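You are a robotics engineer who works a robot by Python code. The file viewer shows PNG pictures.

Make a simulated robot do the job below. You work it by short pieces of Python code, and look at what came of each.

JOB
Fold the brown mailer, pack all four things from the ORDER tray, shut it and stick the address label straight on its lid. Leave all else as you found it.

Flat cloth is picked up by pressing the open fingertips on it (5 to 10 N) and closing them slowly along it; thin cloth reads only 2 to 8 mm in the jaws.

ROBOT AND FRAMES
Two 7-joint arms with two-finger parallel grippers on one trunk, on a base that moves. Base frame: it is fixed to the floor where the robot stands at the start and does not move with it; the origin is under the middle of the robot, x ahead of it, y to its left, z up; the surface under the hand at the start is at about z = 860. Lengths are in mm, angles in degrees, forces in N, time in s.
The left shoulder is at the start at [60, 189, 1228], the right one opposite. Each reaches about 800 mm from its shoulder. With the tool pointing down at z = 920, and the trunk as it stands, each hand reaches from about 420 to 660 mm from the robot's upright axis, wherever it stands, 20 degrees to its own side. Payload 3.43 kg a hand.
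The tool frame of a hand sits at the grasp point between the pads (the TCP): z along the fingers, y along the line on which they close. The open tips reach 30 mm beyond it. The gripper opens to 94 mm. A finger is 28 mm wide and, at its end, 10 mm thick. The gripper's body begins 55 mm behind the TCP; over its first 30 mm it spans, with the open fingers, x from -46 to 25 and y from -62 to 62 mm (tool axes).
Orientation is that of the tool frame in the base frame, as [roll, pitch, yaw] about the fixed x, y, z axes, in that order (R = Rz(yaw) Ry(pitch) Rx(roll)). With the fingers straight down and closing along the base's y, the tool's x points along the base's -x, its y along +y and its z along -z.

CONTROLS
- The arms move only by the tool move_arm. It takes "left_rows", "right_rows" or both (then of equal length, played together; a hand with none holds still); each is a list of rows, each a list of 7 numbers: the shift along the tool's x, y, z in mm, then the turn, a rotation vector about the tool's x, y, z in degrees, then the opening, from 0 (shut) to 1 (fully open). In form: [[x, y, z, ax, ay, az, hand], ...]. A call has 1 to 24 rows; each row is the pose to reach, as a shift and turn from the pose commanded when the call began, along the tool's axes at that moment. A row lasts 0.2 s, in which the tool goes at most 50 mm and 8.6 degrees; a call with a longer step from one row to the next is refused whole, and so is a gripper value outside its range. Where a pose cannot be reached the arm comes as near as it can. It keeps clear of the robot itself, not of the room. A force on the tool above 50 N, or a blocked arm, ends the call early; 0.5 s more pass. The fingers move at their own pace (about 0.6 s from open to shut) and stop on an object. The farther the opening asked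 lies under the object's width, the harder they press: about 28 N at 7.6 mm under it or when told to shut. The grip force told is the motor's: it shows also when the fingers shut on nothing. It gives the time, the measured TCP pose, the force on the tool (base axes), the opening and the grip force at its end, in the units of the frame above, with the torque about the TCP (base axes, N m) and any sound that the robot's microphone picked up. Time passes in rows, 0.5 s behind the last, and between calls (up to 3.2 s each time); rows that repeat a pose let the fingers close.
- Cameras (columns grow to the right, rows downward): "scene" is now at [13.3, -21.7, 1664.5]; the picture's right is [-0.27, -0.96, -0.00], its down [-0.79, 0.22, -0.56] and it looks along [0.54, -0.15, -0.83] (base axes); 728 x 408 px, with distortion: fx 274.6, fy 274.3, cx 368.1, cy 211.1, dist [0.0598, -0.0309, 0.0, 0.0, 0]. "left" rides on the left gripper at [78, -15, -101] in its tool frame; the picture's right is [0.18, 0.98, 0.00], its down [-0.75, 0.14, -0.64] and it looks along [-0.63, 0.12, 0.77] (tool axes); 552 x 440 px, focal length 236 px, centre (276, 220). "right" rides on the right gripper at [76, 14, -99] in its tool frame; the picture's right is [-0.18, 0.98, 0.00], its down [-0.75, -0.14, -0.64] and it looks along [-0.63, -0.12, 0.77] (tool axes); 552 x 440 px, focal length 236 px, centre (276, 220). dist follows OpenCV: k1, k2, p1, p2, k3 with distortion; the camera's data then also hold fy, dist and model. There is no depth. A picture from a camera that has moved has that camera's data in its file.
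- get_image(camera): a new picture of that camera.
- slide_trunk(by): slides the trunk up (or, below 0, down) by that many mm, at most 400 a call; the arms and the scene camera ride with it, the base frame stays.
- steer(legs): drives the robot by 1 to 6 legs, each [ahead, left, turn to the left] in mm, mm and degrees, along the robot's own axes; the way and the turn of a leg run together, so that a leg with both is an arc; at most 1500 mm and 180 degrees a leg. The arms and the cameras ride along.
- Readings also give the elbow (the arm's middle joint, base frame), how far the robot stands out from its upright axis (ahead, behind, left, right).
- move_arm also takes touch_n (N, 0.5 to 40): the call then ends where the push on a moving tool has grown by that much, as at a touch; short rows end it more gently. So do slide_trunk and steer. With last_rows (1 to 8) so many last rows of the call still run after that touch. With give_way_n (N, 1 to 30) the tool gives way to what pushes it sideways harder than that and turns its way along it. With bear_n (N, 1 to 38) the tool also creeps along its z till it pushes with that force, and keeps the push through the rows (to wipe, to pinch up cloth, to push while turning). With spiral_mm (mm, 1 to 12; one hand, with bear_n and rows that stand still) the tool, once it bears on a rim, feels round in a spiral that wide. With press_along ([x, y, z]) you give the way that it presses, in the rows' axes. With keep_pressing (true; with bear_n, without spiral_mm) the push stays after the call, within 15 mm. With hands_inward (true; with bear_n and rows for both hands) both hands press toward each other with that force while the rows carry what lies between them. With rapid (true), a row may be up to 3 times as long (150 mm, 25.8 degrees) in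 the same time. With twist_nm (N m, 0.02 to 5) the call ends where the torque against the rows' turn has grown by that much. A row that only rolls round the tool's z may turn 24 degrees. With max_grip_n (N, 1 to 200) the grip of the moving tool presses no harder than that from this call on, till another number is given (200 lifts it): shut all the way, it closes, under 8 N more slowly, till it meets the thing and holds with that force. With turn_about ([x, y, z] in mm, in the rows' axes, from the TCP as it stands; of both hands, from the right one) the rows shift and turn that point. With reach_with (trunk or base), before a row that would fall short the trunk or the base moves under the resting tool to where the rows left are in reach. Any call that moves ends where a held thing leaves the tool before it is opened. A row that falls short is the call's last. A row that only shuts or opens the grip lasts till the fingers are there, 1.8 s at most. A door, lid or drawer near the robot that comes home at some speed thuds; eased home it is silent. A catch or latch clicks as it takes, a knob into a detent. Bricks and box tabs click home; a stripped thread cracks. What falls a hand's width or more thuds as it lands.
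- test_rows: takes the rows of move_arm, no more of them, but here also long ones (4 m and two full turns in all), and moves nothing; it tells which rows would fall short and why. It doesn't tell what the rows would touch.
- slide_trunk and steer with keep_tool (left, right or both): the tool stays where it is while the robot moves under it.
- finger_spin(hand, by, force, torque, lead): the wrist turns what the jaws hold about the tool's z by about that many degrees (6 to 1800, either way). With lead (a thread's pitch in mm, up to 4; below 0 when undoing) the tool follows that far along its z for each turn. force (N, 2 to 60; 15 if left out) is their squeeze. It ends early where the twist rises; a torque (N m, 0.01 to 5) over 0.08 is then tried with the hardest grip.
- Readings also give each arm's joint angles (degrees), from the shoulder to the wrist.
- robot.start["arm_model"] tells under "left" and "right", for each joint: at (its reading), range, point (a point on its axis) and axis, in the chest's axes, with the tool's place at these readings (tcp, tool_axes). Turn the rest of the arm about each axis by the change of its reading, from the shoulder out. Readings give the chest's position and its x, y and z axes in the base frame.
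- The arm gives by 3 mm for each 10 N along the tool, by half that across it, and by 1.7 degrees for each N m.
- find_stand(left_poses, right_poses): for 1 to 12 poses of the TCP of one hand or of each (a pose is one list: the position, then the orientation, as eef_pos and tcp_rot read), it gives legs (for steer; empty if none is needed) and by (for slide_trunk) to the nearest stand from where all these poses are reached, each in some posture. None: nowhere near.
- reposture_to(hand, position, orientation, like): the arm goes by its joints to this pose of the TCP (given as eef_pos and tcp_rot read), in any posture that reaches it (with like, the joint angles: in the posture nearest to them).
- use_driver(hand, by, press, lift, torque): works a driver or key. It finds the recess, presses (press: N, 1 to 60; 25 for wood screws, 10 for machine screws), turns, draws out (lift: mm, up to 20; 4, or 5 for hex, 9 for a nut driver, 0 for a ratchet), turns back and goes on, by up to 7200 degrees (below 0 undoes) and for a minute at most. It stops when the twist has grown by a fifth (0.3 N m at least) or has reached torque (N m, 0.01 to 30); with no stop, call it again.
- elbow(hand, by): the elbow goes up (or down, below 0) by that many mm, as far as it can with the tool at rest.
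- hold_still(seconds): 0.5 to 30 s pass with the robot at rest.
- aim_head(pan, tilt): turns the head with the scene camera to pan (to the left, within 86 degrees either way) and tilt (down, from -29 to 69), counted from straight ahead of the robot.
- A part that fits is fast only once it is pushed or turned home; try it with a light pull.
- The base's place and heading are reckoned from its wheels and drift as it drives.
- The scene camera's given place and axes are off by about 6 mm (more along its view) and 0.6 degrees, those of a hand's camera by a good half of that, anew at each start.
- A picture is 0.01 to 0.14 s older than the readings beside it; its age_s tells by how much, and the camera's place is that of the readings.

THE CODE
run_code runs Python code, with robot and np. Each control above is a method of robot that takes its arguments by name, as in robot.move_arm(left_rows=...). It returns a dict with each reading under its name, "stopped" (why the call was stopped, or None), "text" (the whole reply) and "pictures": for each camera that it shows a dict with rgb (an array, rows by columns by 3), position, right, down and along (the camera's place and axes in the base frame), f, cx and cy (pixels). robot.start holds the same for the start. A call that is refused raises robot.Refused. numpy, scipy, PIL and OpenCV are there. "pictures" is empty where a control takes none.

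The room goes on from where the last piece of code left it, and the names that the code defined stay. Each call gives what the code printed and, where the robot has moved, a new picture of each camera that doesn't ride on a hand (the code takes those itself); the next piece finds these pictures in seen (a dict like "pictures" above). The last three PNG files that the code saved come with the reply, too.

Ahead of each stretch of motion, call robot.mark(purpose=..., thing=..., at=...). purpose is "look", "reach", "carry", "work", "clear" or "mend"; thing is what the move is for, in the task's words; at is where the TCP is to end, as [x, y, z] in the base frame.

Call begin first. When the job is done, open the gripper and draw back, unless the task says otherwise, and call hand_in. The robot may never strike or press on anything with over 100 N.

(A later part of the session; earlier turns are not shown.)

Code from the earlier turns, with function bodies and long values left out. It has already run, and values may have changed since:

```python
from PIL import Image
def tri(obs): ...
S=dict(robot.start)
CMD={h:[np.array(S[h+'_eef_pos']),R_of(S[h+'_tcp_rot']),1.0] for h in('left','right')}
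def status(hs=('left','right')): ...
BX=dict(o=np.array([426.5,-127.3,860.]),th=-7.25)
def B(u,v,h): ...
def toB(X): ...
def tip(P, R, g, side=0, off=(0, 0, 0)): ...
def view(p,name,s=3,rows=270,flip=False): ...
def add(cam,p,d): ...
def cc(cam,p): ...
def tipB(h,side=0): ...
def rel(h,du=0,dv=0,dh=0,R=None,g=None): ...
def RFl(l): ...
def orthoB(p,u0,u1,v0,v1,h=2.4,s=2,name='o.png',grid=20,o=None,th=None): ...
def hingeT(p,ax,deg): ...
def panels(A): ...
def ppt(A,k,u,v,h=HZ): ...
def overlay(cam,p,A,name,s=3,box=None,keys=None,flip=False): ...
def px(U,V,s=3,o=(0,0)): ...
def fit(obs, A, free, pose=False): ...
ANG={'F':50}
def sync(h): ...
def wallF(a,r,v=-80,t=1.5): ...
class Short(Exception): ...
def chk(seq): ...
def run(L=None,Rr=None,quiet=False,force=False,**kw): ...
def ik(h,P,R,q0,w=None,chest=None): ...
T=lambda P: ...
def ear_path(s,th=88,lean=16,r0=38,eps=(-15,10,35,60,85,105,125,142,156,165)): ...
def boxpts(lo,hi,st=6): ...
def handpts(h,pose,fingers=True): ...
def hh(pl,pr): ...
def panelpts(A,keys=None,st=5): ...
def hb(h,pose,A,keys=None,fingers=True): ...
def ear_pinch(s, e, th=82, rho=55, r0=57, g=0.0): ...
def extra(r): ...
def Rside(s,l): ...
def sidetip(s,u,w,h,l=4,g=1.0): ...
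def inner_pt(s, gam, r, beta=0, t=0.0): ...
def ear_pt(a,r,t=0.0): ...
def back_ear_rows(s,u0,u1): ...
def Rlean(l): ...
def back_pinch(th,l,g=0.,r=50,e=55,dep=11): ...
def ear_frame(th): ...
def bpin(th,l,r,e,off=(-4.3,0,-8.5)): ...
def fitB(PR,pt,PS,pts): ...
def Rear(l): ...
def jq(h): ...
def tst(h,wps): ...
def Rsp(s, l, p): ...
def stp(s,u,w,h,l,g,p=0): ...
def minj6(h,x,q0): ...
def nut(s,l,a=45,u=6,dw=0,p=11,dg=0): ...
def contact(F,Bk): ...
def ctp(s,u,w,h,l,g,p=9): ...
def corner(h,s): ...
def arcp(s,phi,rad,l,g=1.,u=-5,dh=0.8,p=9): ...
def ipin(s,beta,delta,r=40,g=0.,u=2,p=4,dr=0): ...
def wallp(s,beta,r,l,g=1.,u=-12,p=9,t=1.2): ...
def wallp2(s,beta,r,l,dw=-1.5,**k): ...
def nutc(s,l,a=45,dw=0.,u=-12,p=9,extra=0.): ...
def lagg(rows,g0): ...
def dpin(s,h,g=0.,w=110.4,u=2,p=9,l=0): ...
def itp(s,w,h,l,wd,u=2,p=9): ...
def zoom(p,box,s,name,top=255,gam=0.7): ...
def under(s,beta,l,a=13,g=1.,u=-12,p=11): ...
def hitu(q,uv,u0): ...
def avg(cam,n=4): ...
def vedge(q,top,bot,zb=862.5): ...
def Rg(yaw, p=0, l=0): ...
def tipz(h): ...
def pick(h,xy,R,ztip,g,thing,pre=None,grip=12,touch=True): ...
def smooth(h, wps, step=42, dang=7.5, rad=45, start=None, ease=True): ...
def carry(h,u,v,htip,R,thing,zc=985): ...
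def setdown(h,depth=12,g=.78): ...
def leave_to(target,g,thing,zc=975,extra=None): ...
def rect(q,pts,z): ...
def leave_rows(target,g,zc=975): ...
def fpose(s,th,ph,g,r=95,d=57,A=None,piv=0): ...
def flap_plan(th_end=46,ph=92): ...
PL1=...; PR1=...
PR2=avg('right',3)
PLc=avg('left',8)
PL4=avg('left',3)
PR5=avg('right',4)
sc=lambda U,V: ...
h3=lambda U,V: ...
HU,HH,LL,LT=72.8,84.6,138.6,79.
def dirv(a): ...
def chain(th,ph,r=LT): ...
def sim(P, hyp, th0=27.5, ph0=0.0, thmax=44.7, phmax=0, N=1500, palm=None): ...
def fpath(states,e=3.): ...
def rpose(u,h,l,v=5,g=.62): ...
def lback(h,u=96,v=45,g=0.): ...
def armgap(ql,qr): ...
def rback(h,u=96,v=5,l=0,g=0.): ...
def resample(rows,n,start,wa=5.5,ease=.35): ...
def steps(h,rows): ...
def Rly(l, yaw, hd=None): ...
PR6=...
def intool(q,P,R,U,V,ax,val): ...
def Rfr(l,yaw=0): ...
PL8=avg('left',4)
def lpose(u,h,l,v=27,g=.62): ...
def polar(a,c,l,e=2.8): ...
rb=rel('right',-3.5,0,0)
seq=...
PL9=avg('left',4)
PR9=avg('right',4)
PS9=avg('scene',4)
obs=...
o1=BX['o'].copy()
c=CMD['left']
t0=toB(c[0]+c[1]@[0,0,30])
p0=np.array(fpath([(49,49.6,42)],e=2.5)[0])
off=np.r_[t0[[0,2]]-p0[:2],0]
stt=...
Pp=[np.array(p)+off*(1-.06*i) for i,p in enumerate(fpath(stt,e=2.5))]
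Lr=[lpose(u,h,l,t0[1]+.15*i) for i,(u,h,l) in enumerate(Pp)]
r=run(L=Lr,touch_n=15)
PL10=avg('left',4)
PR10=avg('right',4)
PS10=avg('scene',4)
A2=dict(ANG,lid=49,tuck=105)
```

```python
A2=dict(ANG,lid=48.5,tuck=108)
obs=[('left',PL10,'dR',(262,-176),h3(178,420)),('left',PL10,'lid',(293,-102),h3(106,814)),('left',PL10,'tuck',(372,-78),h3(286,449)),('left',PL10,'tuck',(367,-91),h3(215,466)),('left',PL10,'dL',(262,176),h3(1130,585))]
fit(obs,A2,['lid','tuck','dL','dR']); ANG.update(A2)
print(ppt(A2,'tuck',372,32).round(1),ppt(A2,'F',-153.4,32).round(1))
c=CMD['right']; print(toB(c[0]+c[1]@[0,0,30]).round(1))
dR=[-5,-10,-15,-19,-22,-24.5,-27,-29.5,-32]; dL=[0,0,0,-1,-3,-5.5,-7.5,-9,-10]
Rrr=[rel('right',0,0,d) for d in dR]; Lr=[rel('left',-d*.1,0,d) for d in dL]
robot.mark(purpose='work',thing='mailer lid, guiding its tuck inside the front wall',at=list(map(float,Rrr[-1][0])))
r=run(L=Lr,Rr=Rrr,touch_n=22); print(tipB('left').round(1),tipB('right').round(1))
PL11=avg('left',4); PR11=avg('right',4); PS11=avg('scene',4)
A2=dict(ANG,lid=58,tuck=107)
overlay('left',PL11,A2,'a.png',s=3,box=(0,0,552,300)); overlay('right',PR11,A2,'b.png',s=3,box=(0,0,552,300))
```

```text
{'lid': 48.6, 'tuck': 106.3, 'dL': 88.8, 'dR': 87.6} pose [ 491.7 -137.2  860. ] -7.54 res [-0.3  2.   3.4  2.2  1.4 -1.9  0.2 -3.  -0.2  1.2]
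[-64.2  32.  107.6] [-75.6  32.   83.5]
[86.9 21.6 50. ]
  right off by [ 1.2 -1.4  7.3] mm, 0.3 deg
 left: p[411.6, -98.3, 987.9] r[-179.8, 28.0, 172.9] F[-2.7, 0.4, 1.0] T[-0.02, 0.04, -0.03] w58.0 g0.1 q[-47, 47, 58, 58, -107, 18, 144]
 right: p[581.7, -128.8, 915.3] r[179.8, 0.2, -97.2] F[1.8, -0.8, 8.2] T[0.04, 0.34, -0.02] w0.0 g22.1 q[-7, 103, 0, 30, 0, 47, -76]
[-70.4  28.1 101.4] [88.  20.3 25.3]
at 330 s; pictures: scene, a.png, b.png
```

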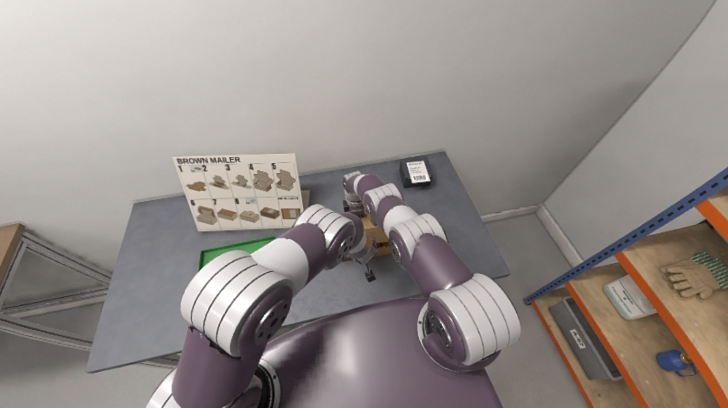

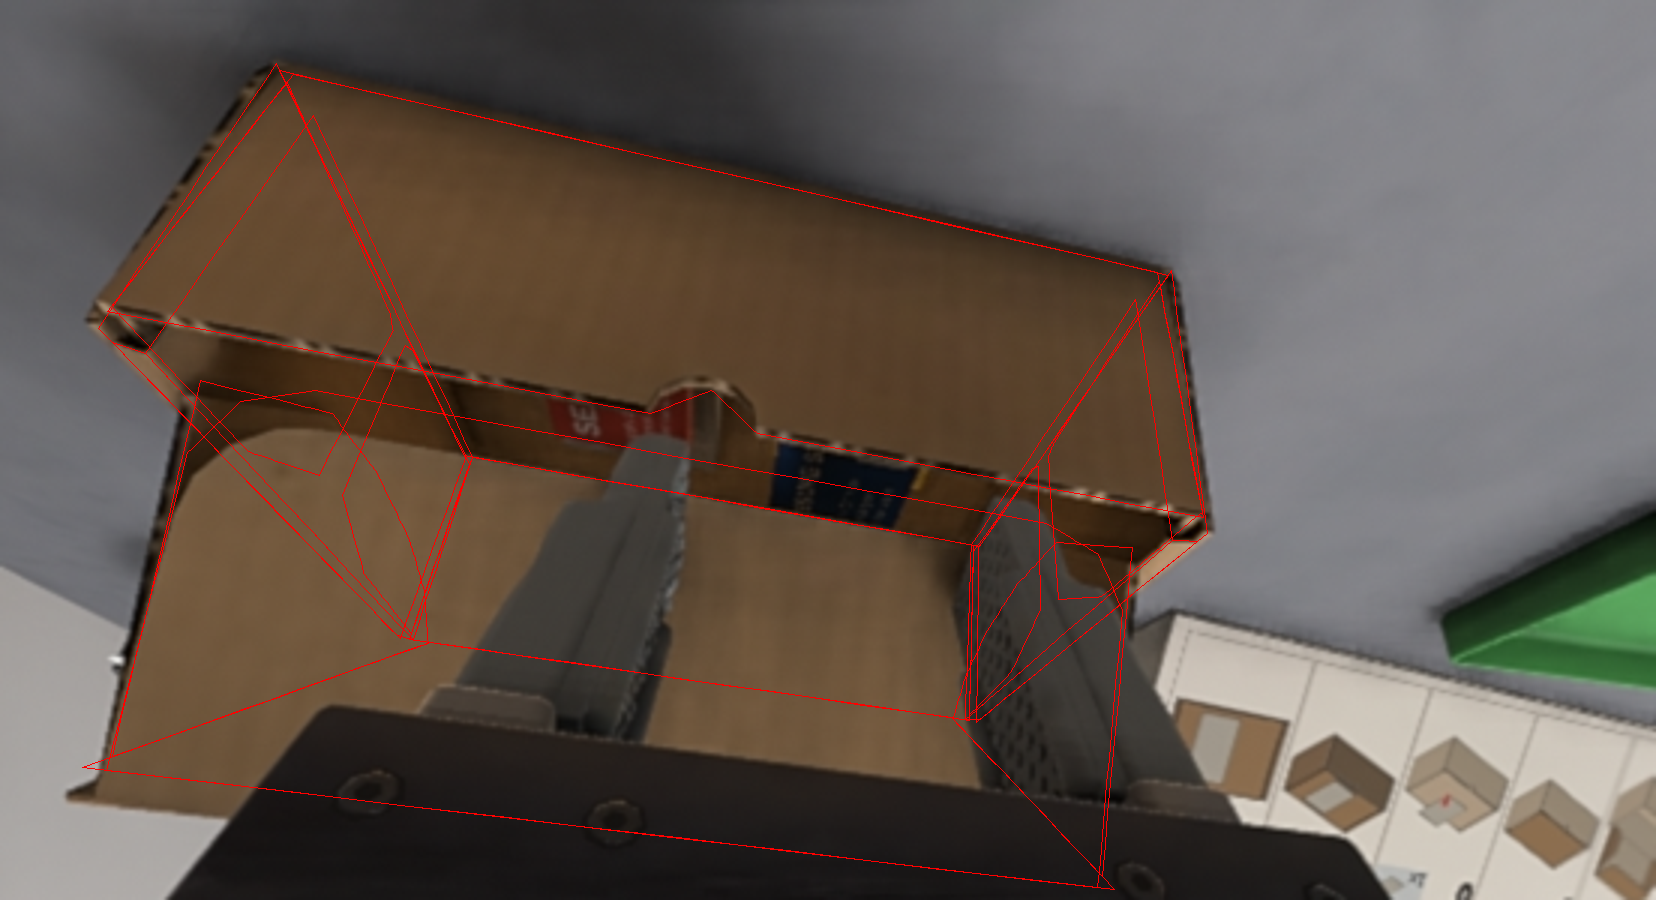

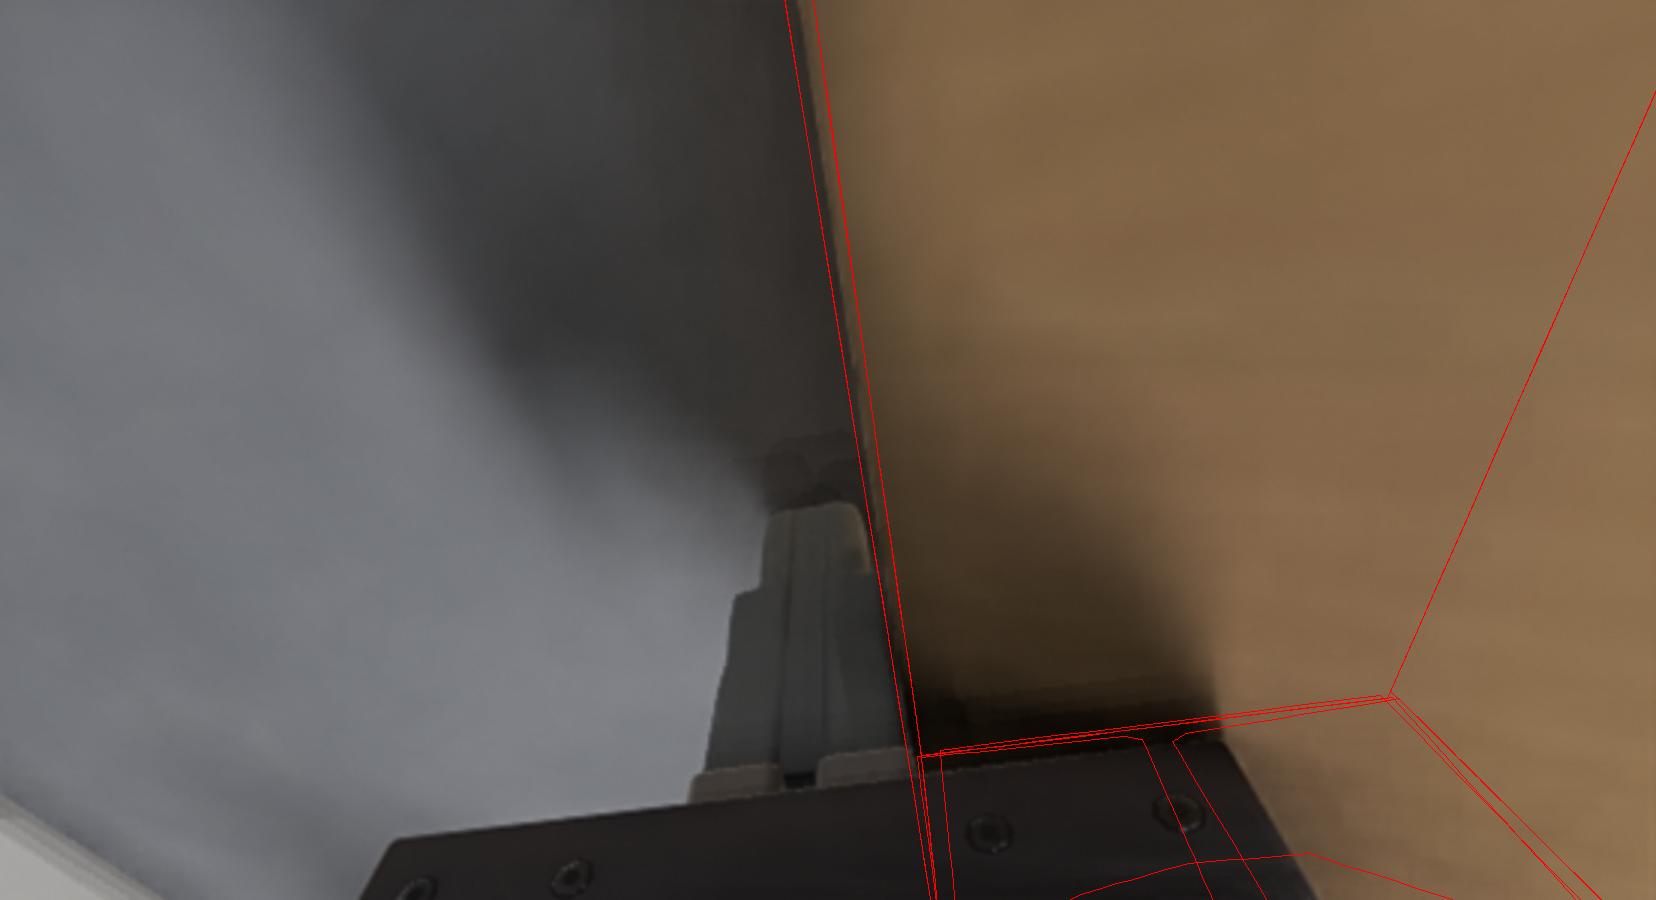

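```python
dR=[-2.5,-5,-7.5,-10]; dL=[-.5,-1,-1.5,-2]
Rrr=[rel('right',0,0,d) for d in dR]; Lr=[rel('left',0,0,d) for d in dL]
robot.mark(purpose='work',thing='mailer lid, guiding its tuck inside the front wall',at=list(map(float,Rrr[-1][0])))
r=run(L=Lr,Rr=Rrr,touch_n=18); print(tipB('left').round(1),tipB('right').round(1))
PL12=avg('left',4); PR12=avg('right',4); PS12=avg('scene',4)
A2=dict(ANG,lid=62,tuck=107)
overlay('left',PL12,A2,'a.png',s=3,box=(0,0,552,300))
```

```text
left off by [-3.3  1.5  2.2] mm, 0.4 deg
  right off by [ 0.8 -1.   7.4] mm, 0.3 deg
 left: p[410.8, -96.5, 986.4] r[-179.8, 27.8, 172.8] F[-2.8, 0.0, -0.1] T[-0.01, 0.08, -0.04] w58.0 g0.0 q[-47, 48, 58, 57, -107, 18, 144]
 right: p[581.3, -128.3, 905.4] r[179.8, 0.1, -97.2] F[3.8, -1.6, 13.5] T[0.11, 0.49, 0.05] w0.0 g21.3 q[-7, 110, -4, 23, 0, 51, -76]
[-71.5  29.8  99.9] [87.6 20.7 15.4]
at 331 s; pictures: scene, a.png
```

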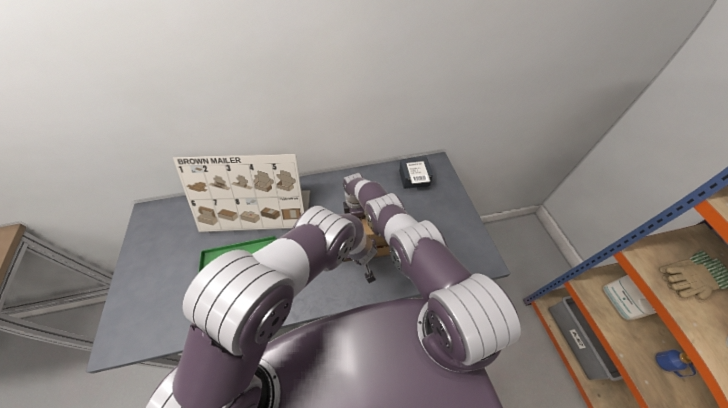

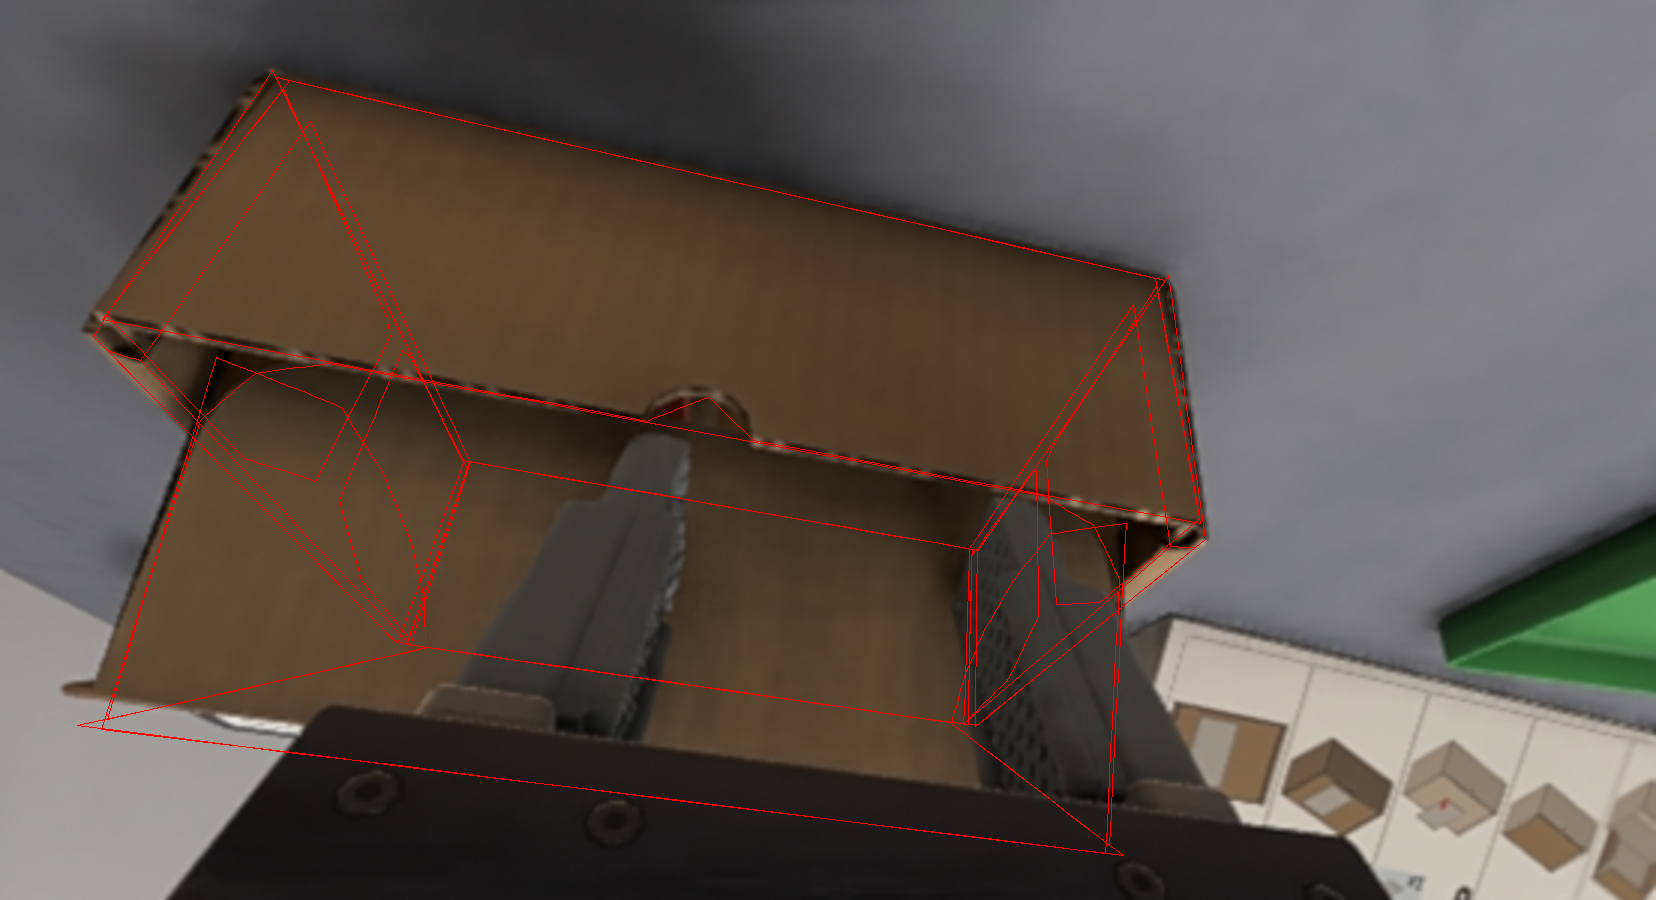

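```python
ANG.update(lid=65,tuck=104)
def lcorner(u,h,l=28,v=10):   # front (lowest) fingertip corner at (u,h)
    b=np.array([np.cos(np.radians(l)),np.sin(np.radians(l))]); O=np.array([u,h])+12*b; return lpose(O[0],O[1],l,v)
lidpt=lambda th,r:np.array([HU,HH])+r*dirv(th)+1.2*dirv(th-90)
c=CMD['left']; t0=toB(c[0]+c[1]@[0,0,30]); print(t0.round(1),lidpt(64,124),lidpt(90,124))
a=lidpt(64,123)
Lr=smooth('left',[lpose(-86,112,28,24),lpose(-82,166,28,14),lcorner(a[0],163,v=6),lcorner(a[0],a[1]+5,v=6)],rad=14,step=20)
print([int(hb('left',x,ANG,['lid','tuck','F'])) for x in Lr])
robot.mark(purpose='reach',thing='front edge of the mailer lid',at=list(map(float,Lr[-1][0])))
r=run(L=Lr); print(tipB('left').round(1))
Lr=[lcorner(*lidpt(t,124),v=6) for t in (65,67,69.5,72,74.5,77,79.5,82,84,86,88,89.5,91,92.3,93.5)]
robot.mark(purpose='work',thing='mailer lid, pressing it shut',at=list(map(float,Lr[-1][0])))
r=run(L=Lr,touch_n=16); print(tipB('left').round(1)); status(['right'])
PL13=avg('left',4); PR13=avg('right',4); PS13=avg('scene',4)
A2=dict(ANG,lid=91.2,tuck=92)
overlay('left',PL13,A2,'a.png',s=3,box=(0,0,552,300),keys=['lid','F','sL','sR']); view(PR13,'b.png',rows=300)
```

```text
[-68.1  28.3  97.7] [-38.12441636 140.03657506] [-51.2  85.8]
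[3, 15, 19, 22, 28, 21, 15, 11, 3]
left hand would fall short: row 2, 3, 4, 5, 6, 7, 8, 9 (row 2: the arm would meet the other arm; short by 4.0 mm and 0.0 degrees; the last pose is in reach with the trunk moved by -300.0 mm; with reach_with the robot looks for a place from which the rows are in reach)
Traceback (most recent call last):
  File "code173", line 10, in <module>
    r=run(L=Lr); print(tipB('left').round(1))
  File "code27", line 16, in run
    if 'every row is in reach' not in t: print(t); raise Short('test failed')
                                                   ^^^^^^^^^^^^^^^^^^^^^^^^^^
Short: test failed
at 331 s; pictures: scene
```

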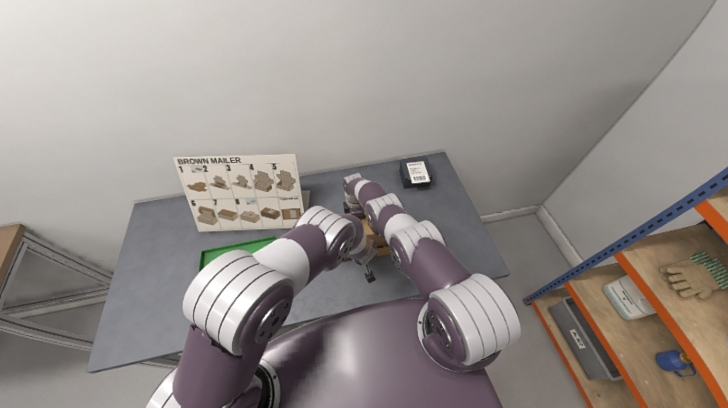

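```python
def lcorner(u,h,l=28,v=10,g=.62):
    b=np.array([np.cos(np.radians(l)),np.sin(np.radians(l))]); O=np.array([u,h])+12*b; return lpose(O[0],O[1],l,v,g)
for v,l in [(30,36),(30,42),(40,36),(45,28),(50,34),(60,28),(55,40)]:
    L1=smooth('left',[lpose(-87,110,min(l,33),(28+v)/2),lpose(-84,162,l,v),lcorner(a[0]-2,158,l,v),lcorner(a[0]-1,a[1]+5,l,v)],rad=12,step=20)
    L2=[lcorner(*lidpt(t,125),l,v) for t in (67,72,77,82,88,93.5)]
    print(v,l,min(int(hb('left',x,ANG,['lid','tuck','F'])) for x in L1[1:-1]),chk({'left':L1+L2})[:130])
```

```text
30 36 11 left hand would fall short: row 6, 7, 8, 9, 10 (row 6: the arm would meet the other arm; short by 19.0 mm and 0.0 degrees; another
30 42 10 left hand would fall short: row 7 (row 7: the arm would meet the other arm; short by 5.0 mm and 0.0 degrees; another posture of th
40 36 11 left hand would fall short: row 7, 8 (row 7: the arm would meet the other arm; short by 10.0 mm and 0.0 degrees; another posture o
45 28 11 left hand would fall short: row 6, 7, 8, 9 (row 6: the arm would meet the other arm; short by 9.0 mm and 0.0 degrees; another post
50 34 11 every row is in reach
60 28 10 every row is in reach
55 40 11 every row is in reach
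at 331 s; pictures: scene
```

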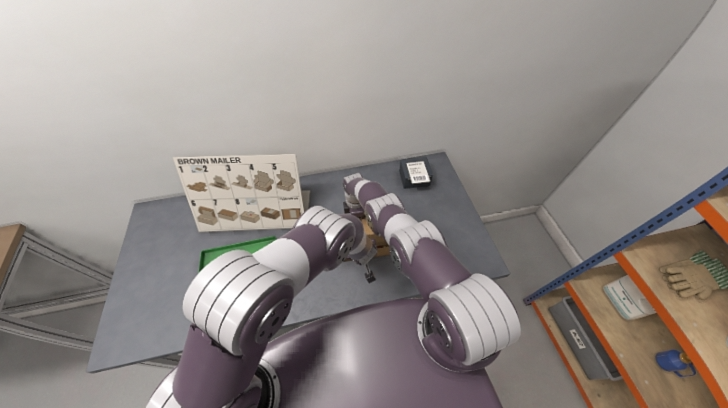

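```python
v,l=50,35
L1=smooth('left',[lpose(-87,110,33,39),lpose(-84,162,l,v),lcorner(a[0]-2,158,l,v),lcorner(a[0]-1,a[1]+5,l,v)],rad=12,step=20)
robot.mark(purpose='reach',thing='front edge of the mailer lid',at=list(map(float,L1[-1][0])))
r=run(L=L1); print(tipB('left').round(1))
Lr=[lcorner(*lidpt(t,125),l,v) for t in (65,67,69.5,72,74.5,77,79.5,82,84,86,88,89.5,91,92.3,93.5)]
robot.mark(purpose='work',thing='mailer lid, pressing it shut',at=list(map(float,Lr[-1][0])))
r=run(L=Lr,touch_n=16); print(tipB('left').round(1)); status(['right'])
PL13=avg('left',4); PR13=avg('right',4); PS13=avg('scene',4)
A2=dict(ANG,lid=91.2,tuck=92)
overlay('left',PL13,A2,'a.png',s=3,box=(0,0,552,300),keys=['lid','F','sL','sR']); view(PR13,'b.png',rows=300)
```

```text
left: p[451.8, -80.5, 1035.9] r[-179.5, 34.8, 172.7] F[0.1, 1.0, -0.9] T[0.0, -0.01, 0.01] w58.0 g0.0 q[-43, 37, 66, 55, -113, 21, 144]
[-29.9  50.8 151.3]
  left off by [-0.1 -0.2  4.6] mm, 0.2 deg
 left: p[439.2, -80.1, 974.2] r[-179.8, 35.0, 172.7] F[-0.2, 2.6, 11.4] T[0.18, -0.07, -0.01] w58.0 g0.8 q[-44, 49, 68, 45, -118, 23, 152]
[-42.3  49.7  89.6]
 right: p[580.2, -127.4, 899.1] r[-179.6, 0.1, -97.2] F[3.0, -0.4, -0.7] T[0.01, 0.05, -0.02] w0.0 g22.2 q[-7, 111, -3, 22, 0, 50, -76]
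at 337 s; pictures: scene, a.png, b.png
```

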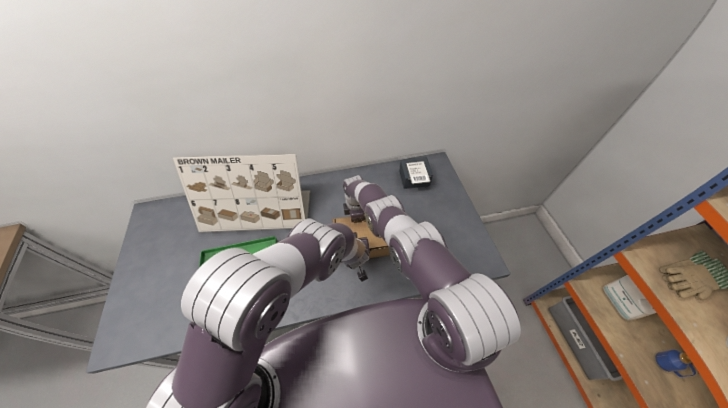

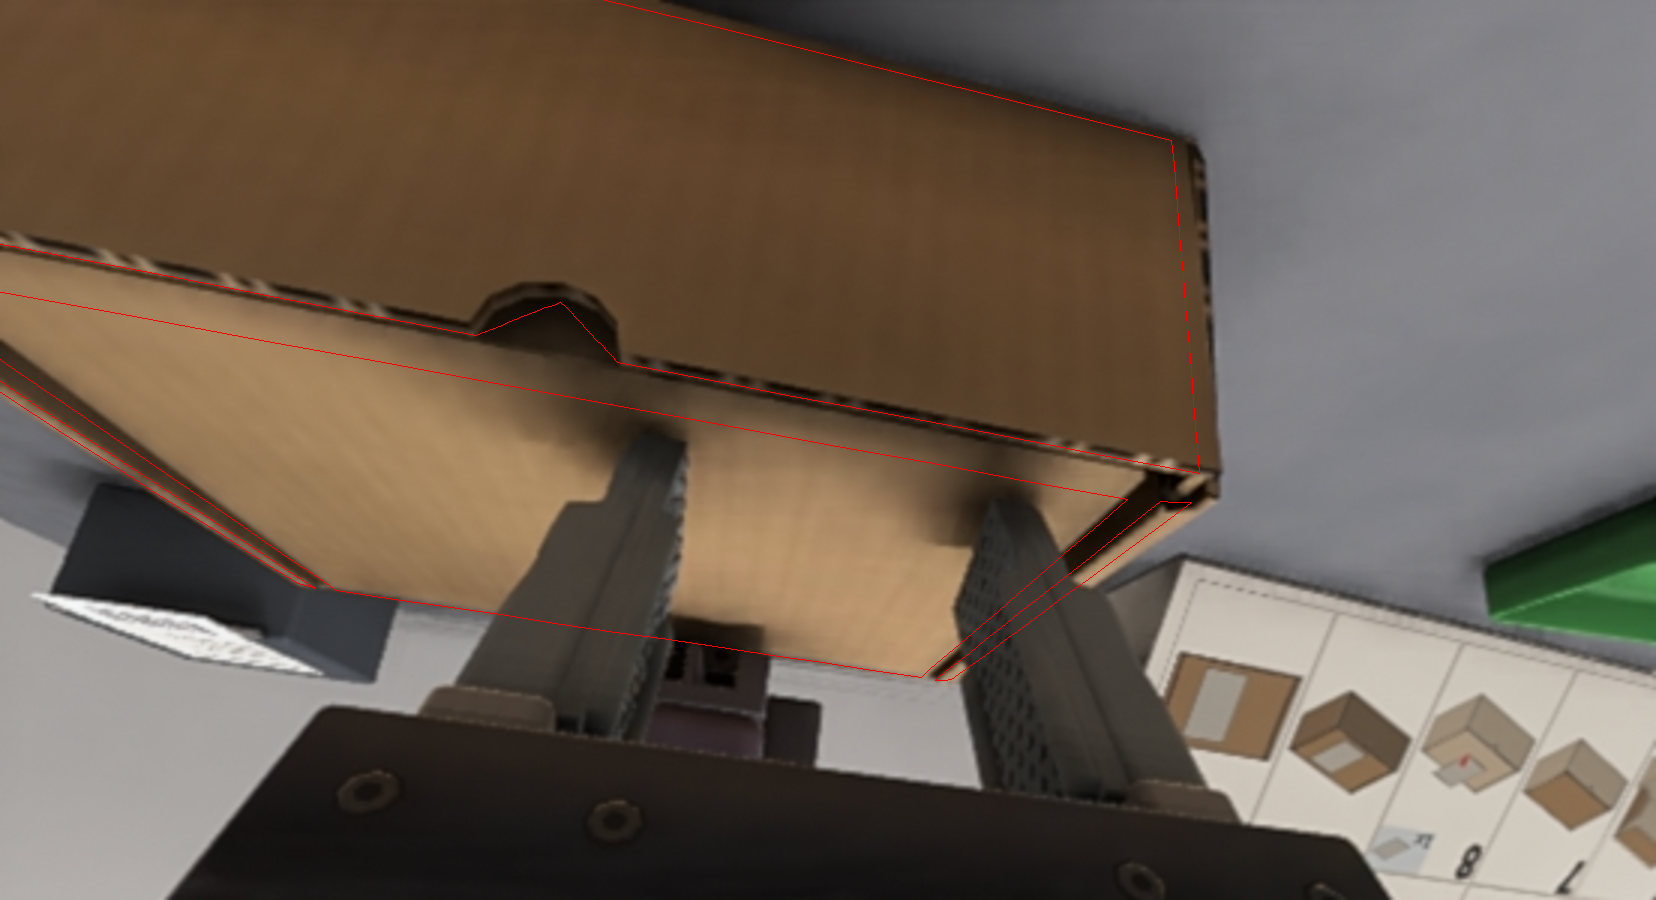

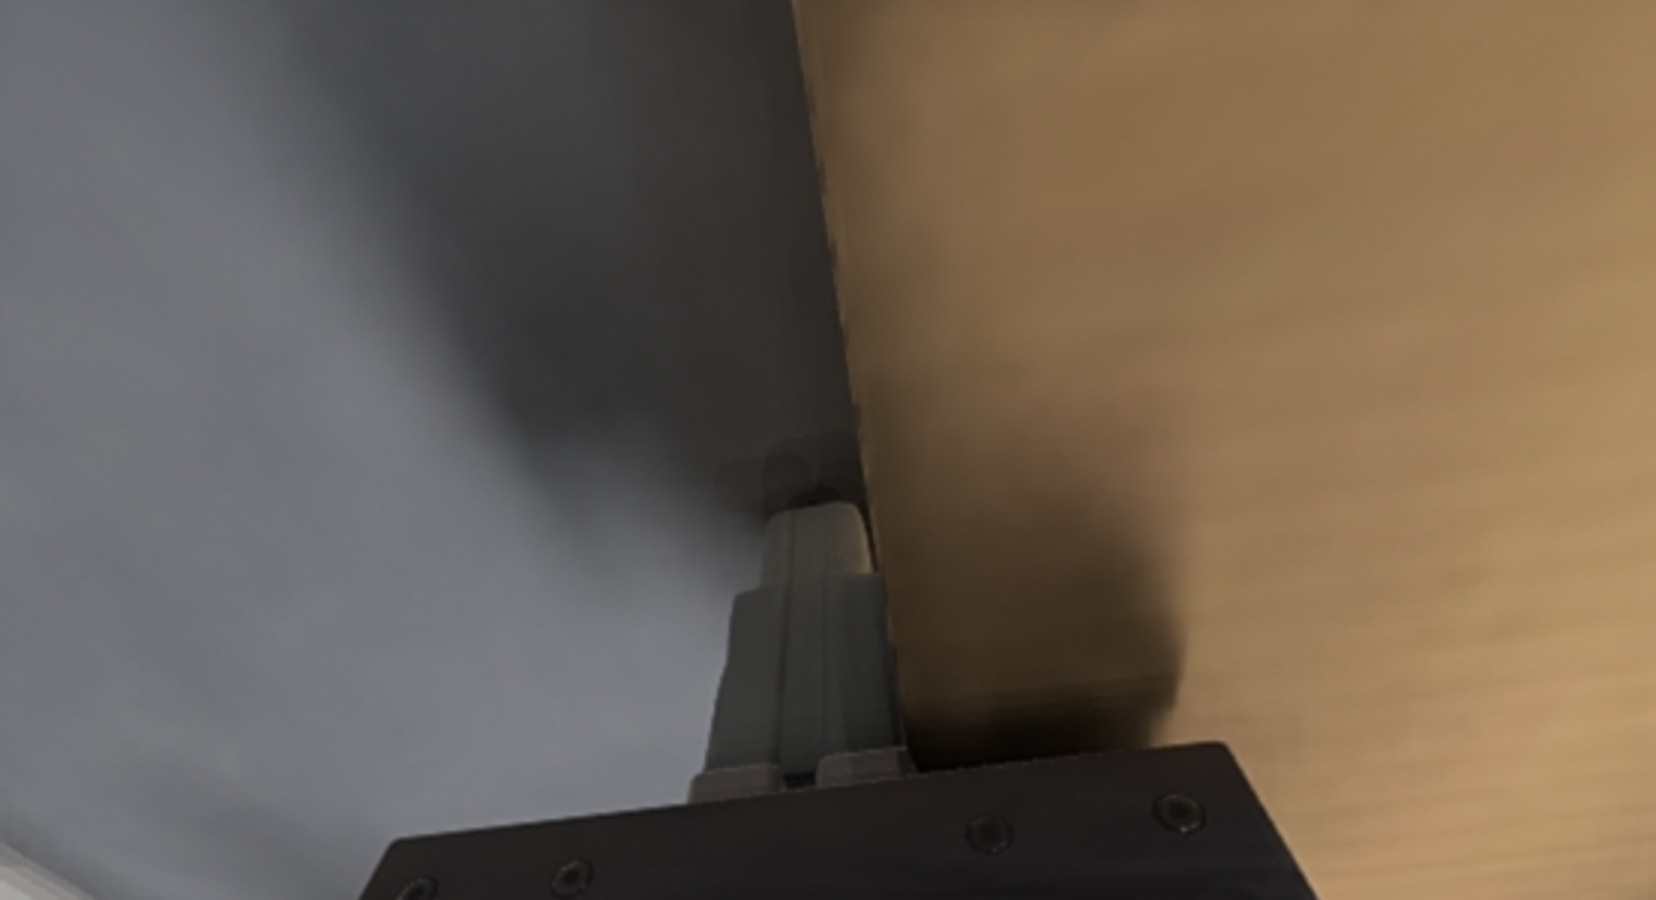

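```python
def tile(items,name):
    ims=[]
    for p,box,s in items:
        im=Image.fromarray(p['rgb'][box[1]:box[3],box[0]:box[2]]); ims.append(im.resize((im.width*s,im.height*s),Image.BICUBIC))
    Wd=sum(i.width for i in ims); Hh=max(i.height for i in ims); o=Image.new('RGB',(Wd,Hh)); x=0
    for i in ims: o.paste(i,(x,0)); x+=i.width
    o.save(name)
tile([(PL8,(60,155,160,235),8),(PR5,(170,165,270,245),8)],'a.png')
tile([(PL13,(0,155,140,235),6),(PS13,(390,148,440,198),14)],'b.png')
tile([(PR1,(0,0,140,125),6),(PR6,(0,0,140,135),6)],'c.png')
```

```text
at 337 s; pictures: a.png, b.png, c.png
```

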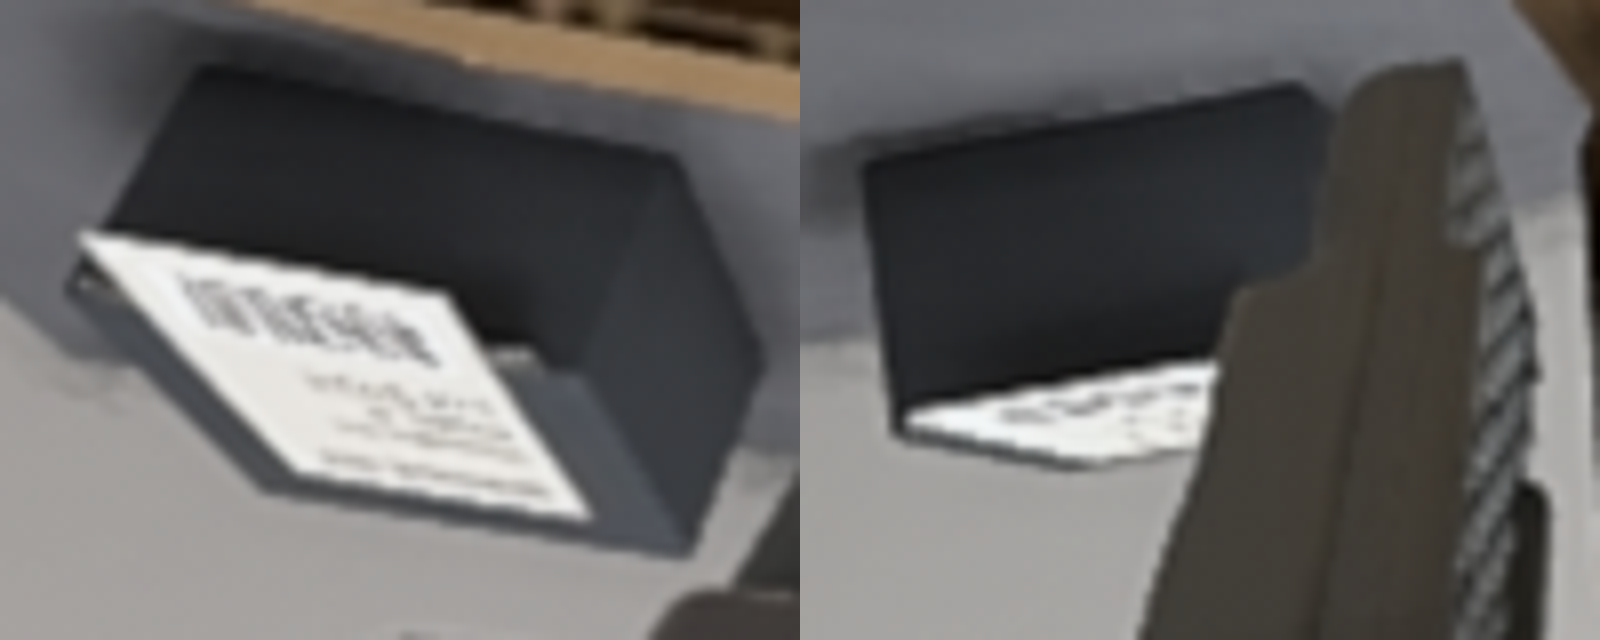

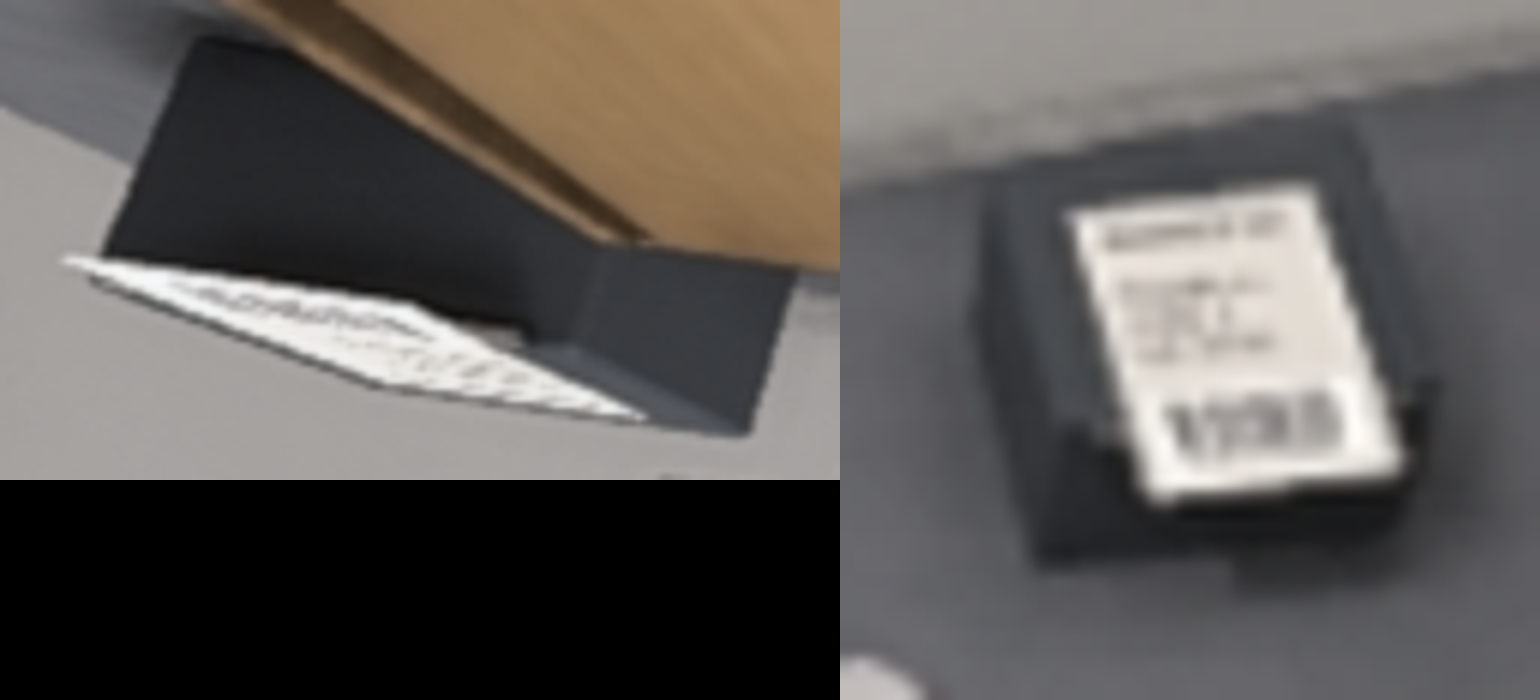

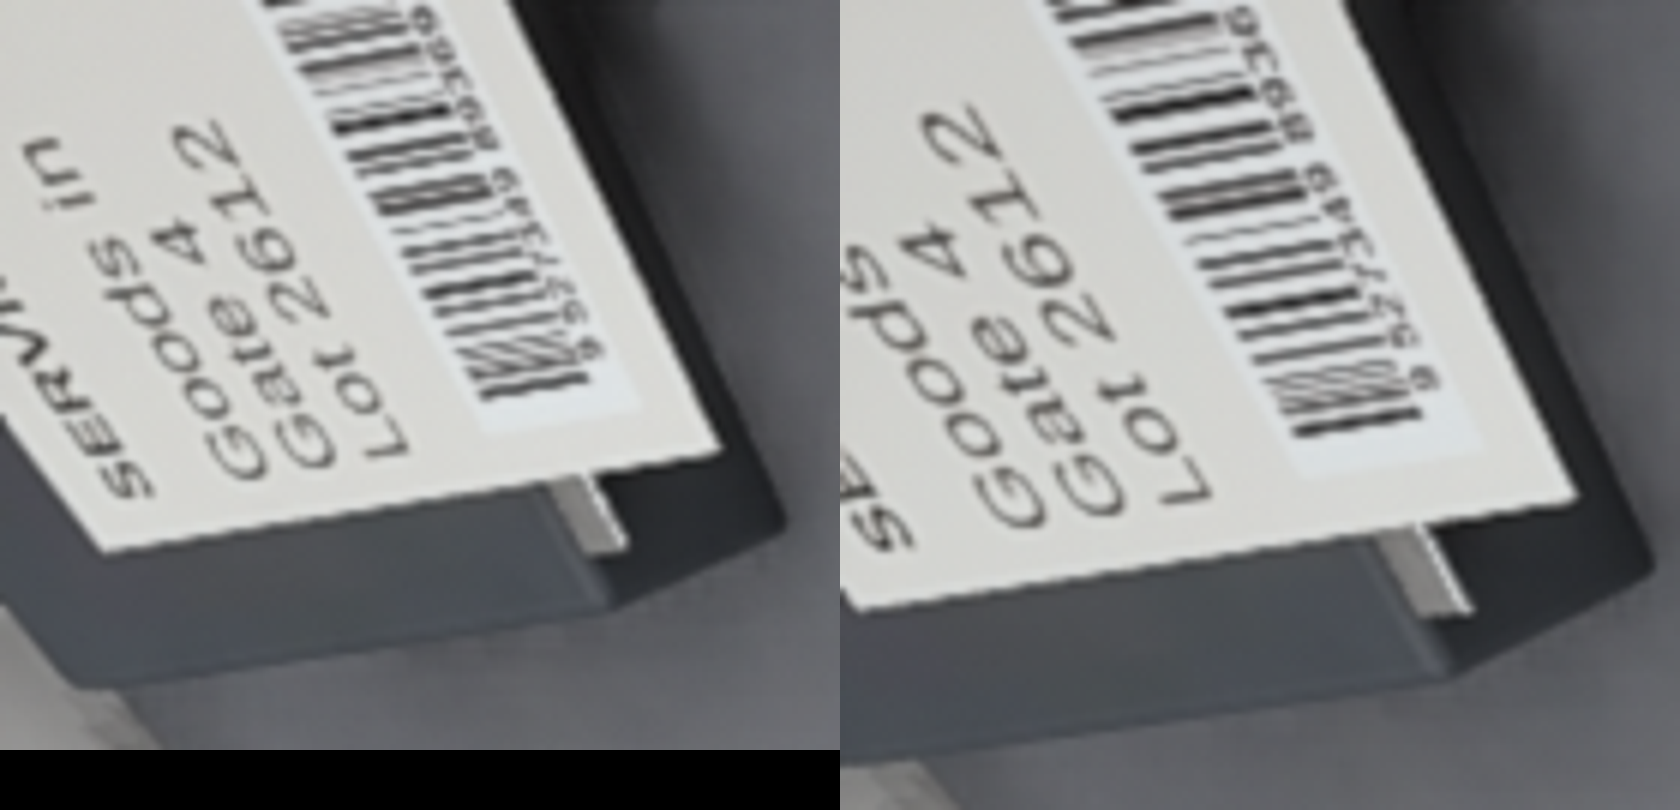

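```python
qL8=cc('left',PL8); qL13=cc('left',PL13); qR1=cc('right',PR1); qR6=cc('right',PR6); qR5=cc('right',PR5); qR2=cc('right',PR2); qS=cc('scene',PS13)
a8=lambda U,V:(qL8,*px(U,V,8,(60,155))); a5=lambda U,V:(qR5,*px(U-800,V,8,(170,165))); a13=lambda U,V:(qL13,*px(U,V,6,(0,155))); aS=lambda U,V:(qS,*px(U-840,V,14,(390,148)))
a1=lambda U,V:(qR1,*px(U,V,6)); a6=lambda U,V:(qR6,*px(U-840,V,6))
pts={'FL':[a8(448,293),a13(412,301),a1(722,450),a6(1580,497),(qR2,*px(282,247)),aS(1150,503)],
 'BL':[a8(596,520),a13(652,418),a1(105,552),a6(862,610),aS(1066,213)],
 'FR':[a8(76,233),a13(60,261),a5(898,421),aS(1406,468)],
 'BR':[a8(302,473),a5(1100,463),aS(1312,187)],
 'barL':[a8(540,352),a13(528,330),a1(628,548),a6(1474,612)],
 'topFL':[a8(585,378),a13(578,347),a1(612,607),a6(1452,678)],
 'botFL':[a8(672,155),a1(787,524),a6(1656,570),a5(1302,84)],
 'botFR':[a8(200,68),a5(862,168),a13(197,37)],
 'topBL':[a8(692,556),a13(750,432),a1(78,686)]}
LB={}
for k,o in pts.items():
    X,rs=tri(o); LB[k]=X; print(k,X.round(1),np.round(rs,1).tolist())
print('len',np.linalg.norm(LB['BL']-LB['FL']),np.linalg.norm(LB['BR']-LB['FR']),'wid',np.linalg.norm(LB['FR']-LB['FL']),np.linalg.norm(LB['BR']-LB['BL']))
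print('yaw',np.degrees(np.arctan2(*(LB['BL']-LB['FL'])[1::-1])),np.degrees(np.arctan2(*(LB['BR']-LB['FR'])[1::-1])),np.degrees(np.arctan2(*(LB['FL']-LB['FR'])[1::-1]))-90)
tile([(PLc,(330,222,400,282),14),(PL4,(328,175,398,235),14)],'a.png')
tile([(PL1,(360,0,450,60),12)],'b.png')
tile([(PL4,(375,190,465,260),10),(PL13,(420,220,510,275),10)],'c.png')
```

```text
FL [ 661.  -390.   929.9] [[0.2, 0.7], [0.5, -0.3], [1.0, 0.5], [0.7, -0.6], [0.6, -1.7], [-0.0, -0.4]]
BL [ 776.2 -407.5  931.1] [[0.2, 0.4], [0.0, -0.2], [0.9, 0.6], [0.5, -0.5], [0.2, -0.1]]
FR [ 647.3 -465.4  932.7] [[0.2, 0.9], [-1.3, -0.7], [0.1, -0.3], [-0.1, 0.0]]
BR [ 761.3 -482.1  933. ] [[-0.0, 0.6], [-0.5, -0.3], [-0.2, 0.1]]
barL [ 688.5 -382.3  927.8] [[0.3, 0.7], [0.5, 0.0], [0.9, -0.0], [-0.1, -1.8]]
topFL [ 697.8 -375.2  928.8] [[0.3, 0.7], [0.5, 0.1], [0.7, -0.1], [0.2, -1.6]]
botFL [ 697.  -375.8  858.8] [[0.6, 1.0], [0.6, 0.3], [0.2, -1.1], [-0.5, -0.3]]
botFR [ 675.  -487.4  860.7] [[0.3, 0.2], [-0.1, -0.4], [-0.5, 0.3]]
topBL [ 804.8 -393.   927.2] [[0.2, 0.5], [0.2, -0.0], [0.6, -1.1]]
len 116.55732213318399 115.22279587287204 wid 76.63905606480317 76.15352212710896
yaw -8.615409423938859 -8.363056179962717 -10.27637235855461
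at 337 s; pictures: a.png, b.png, c.png
```

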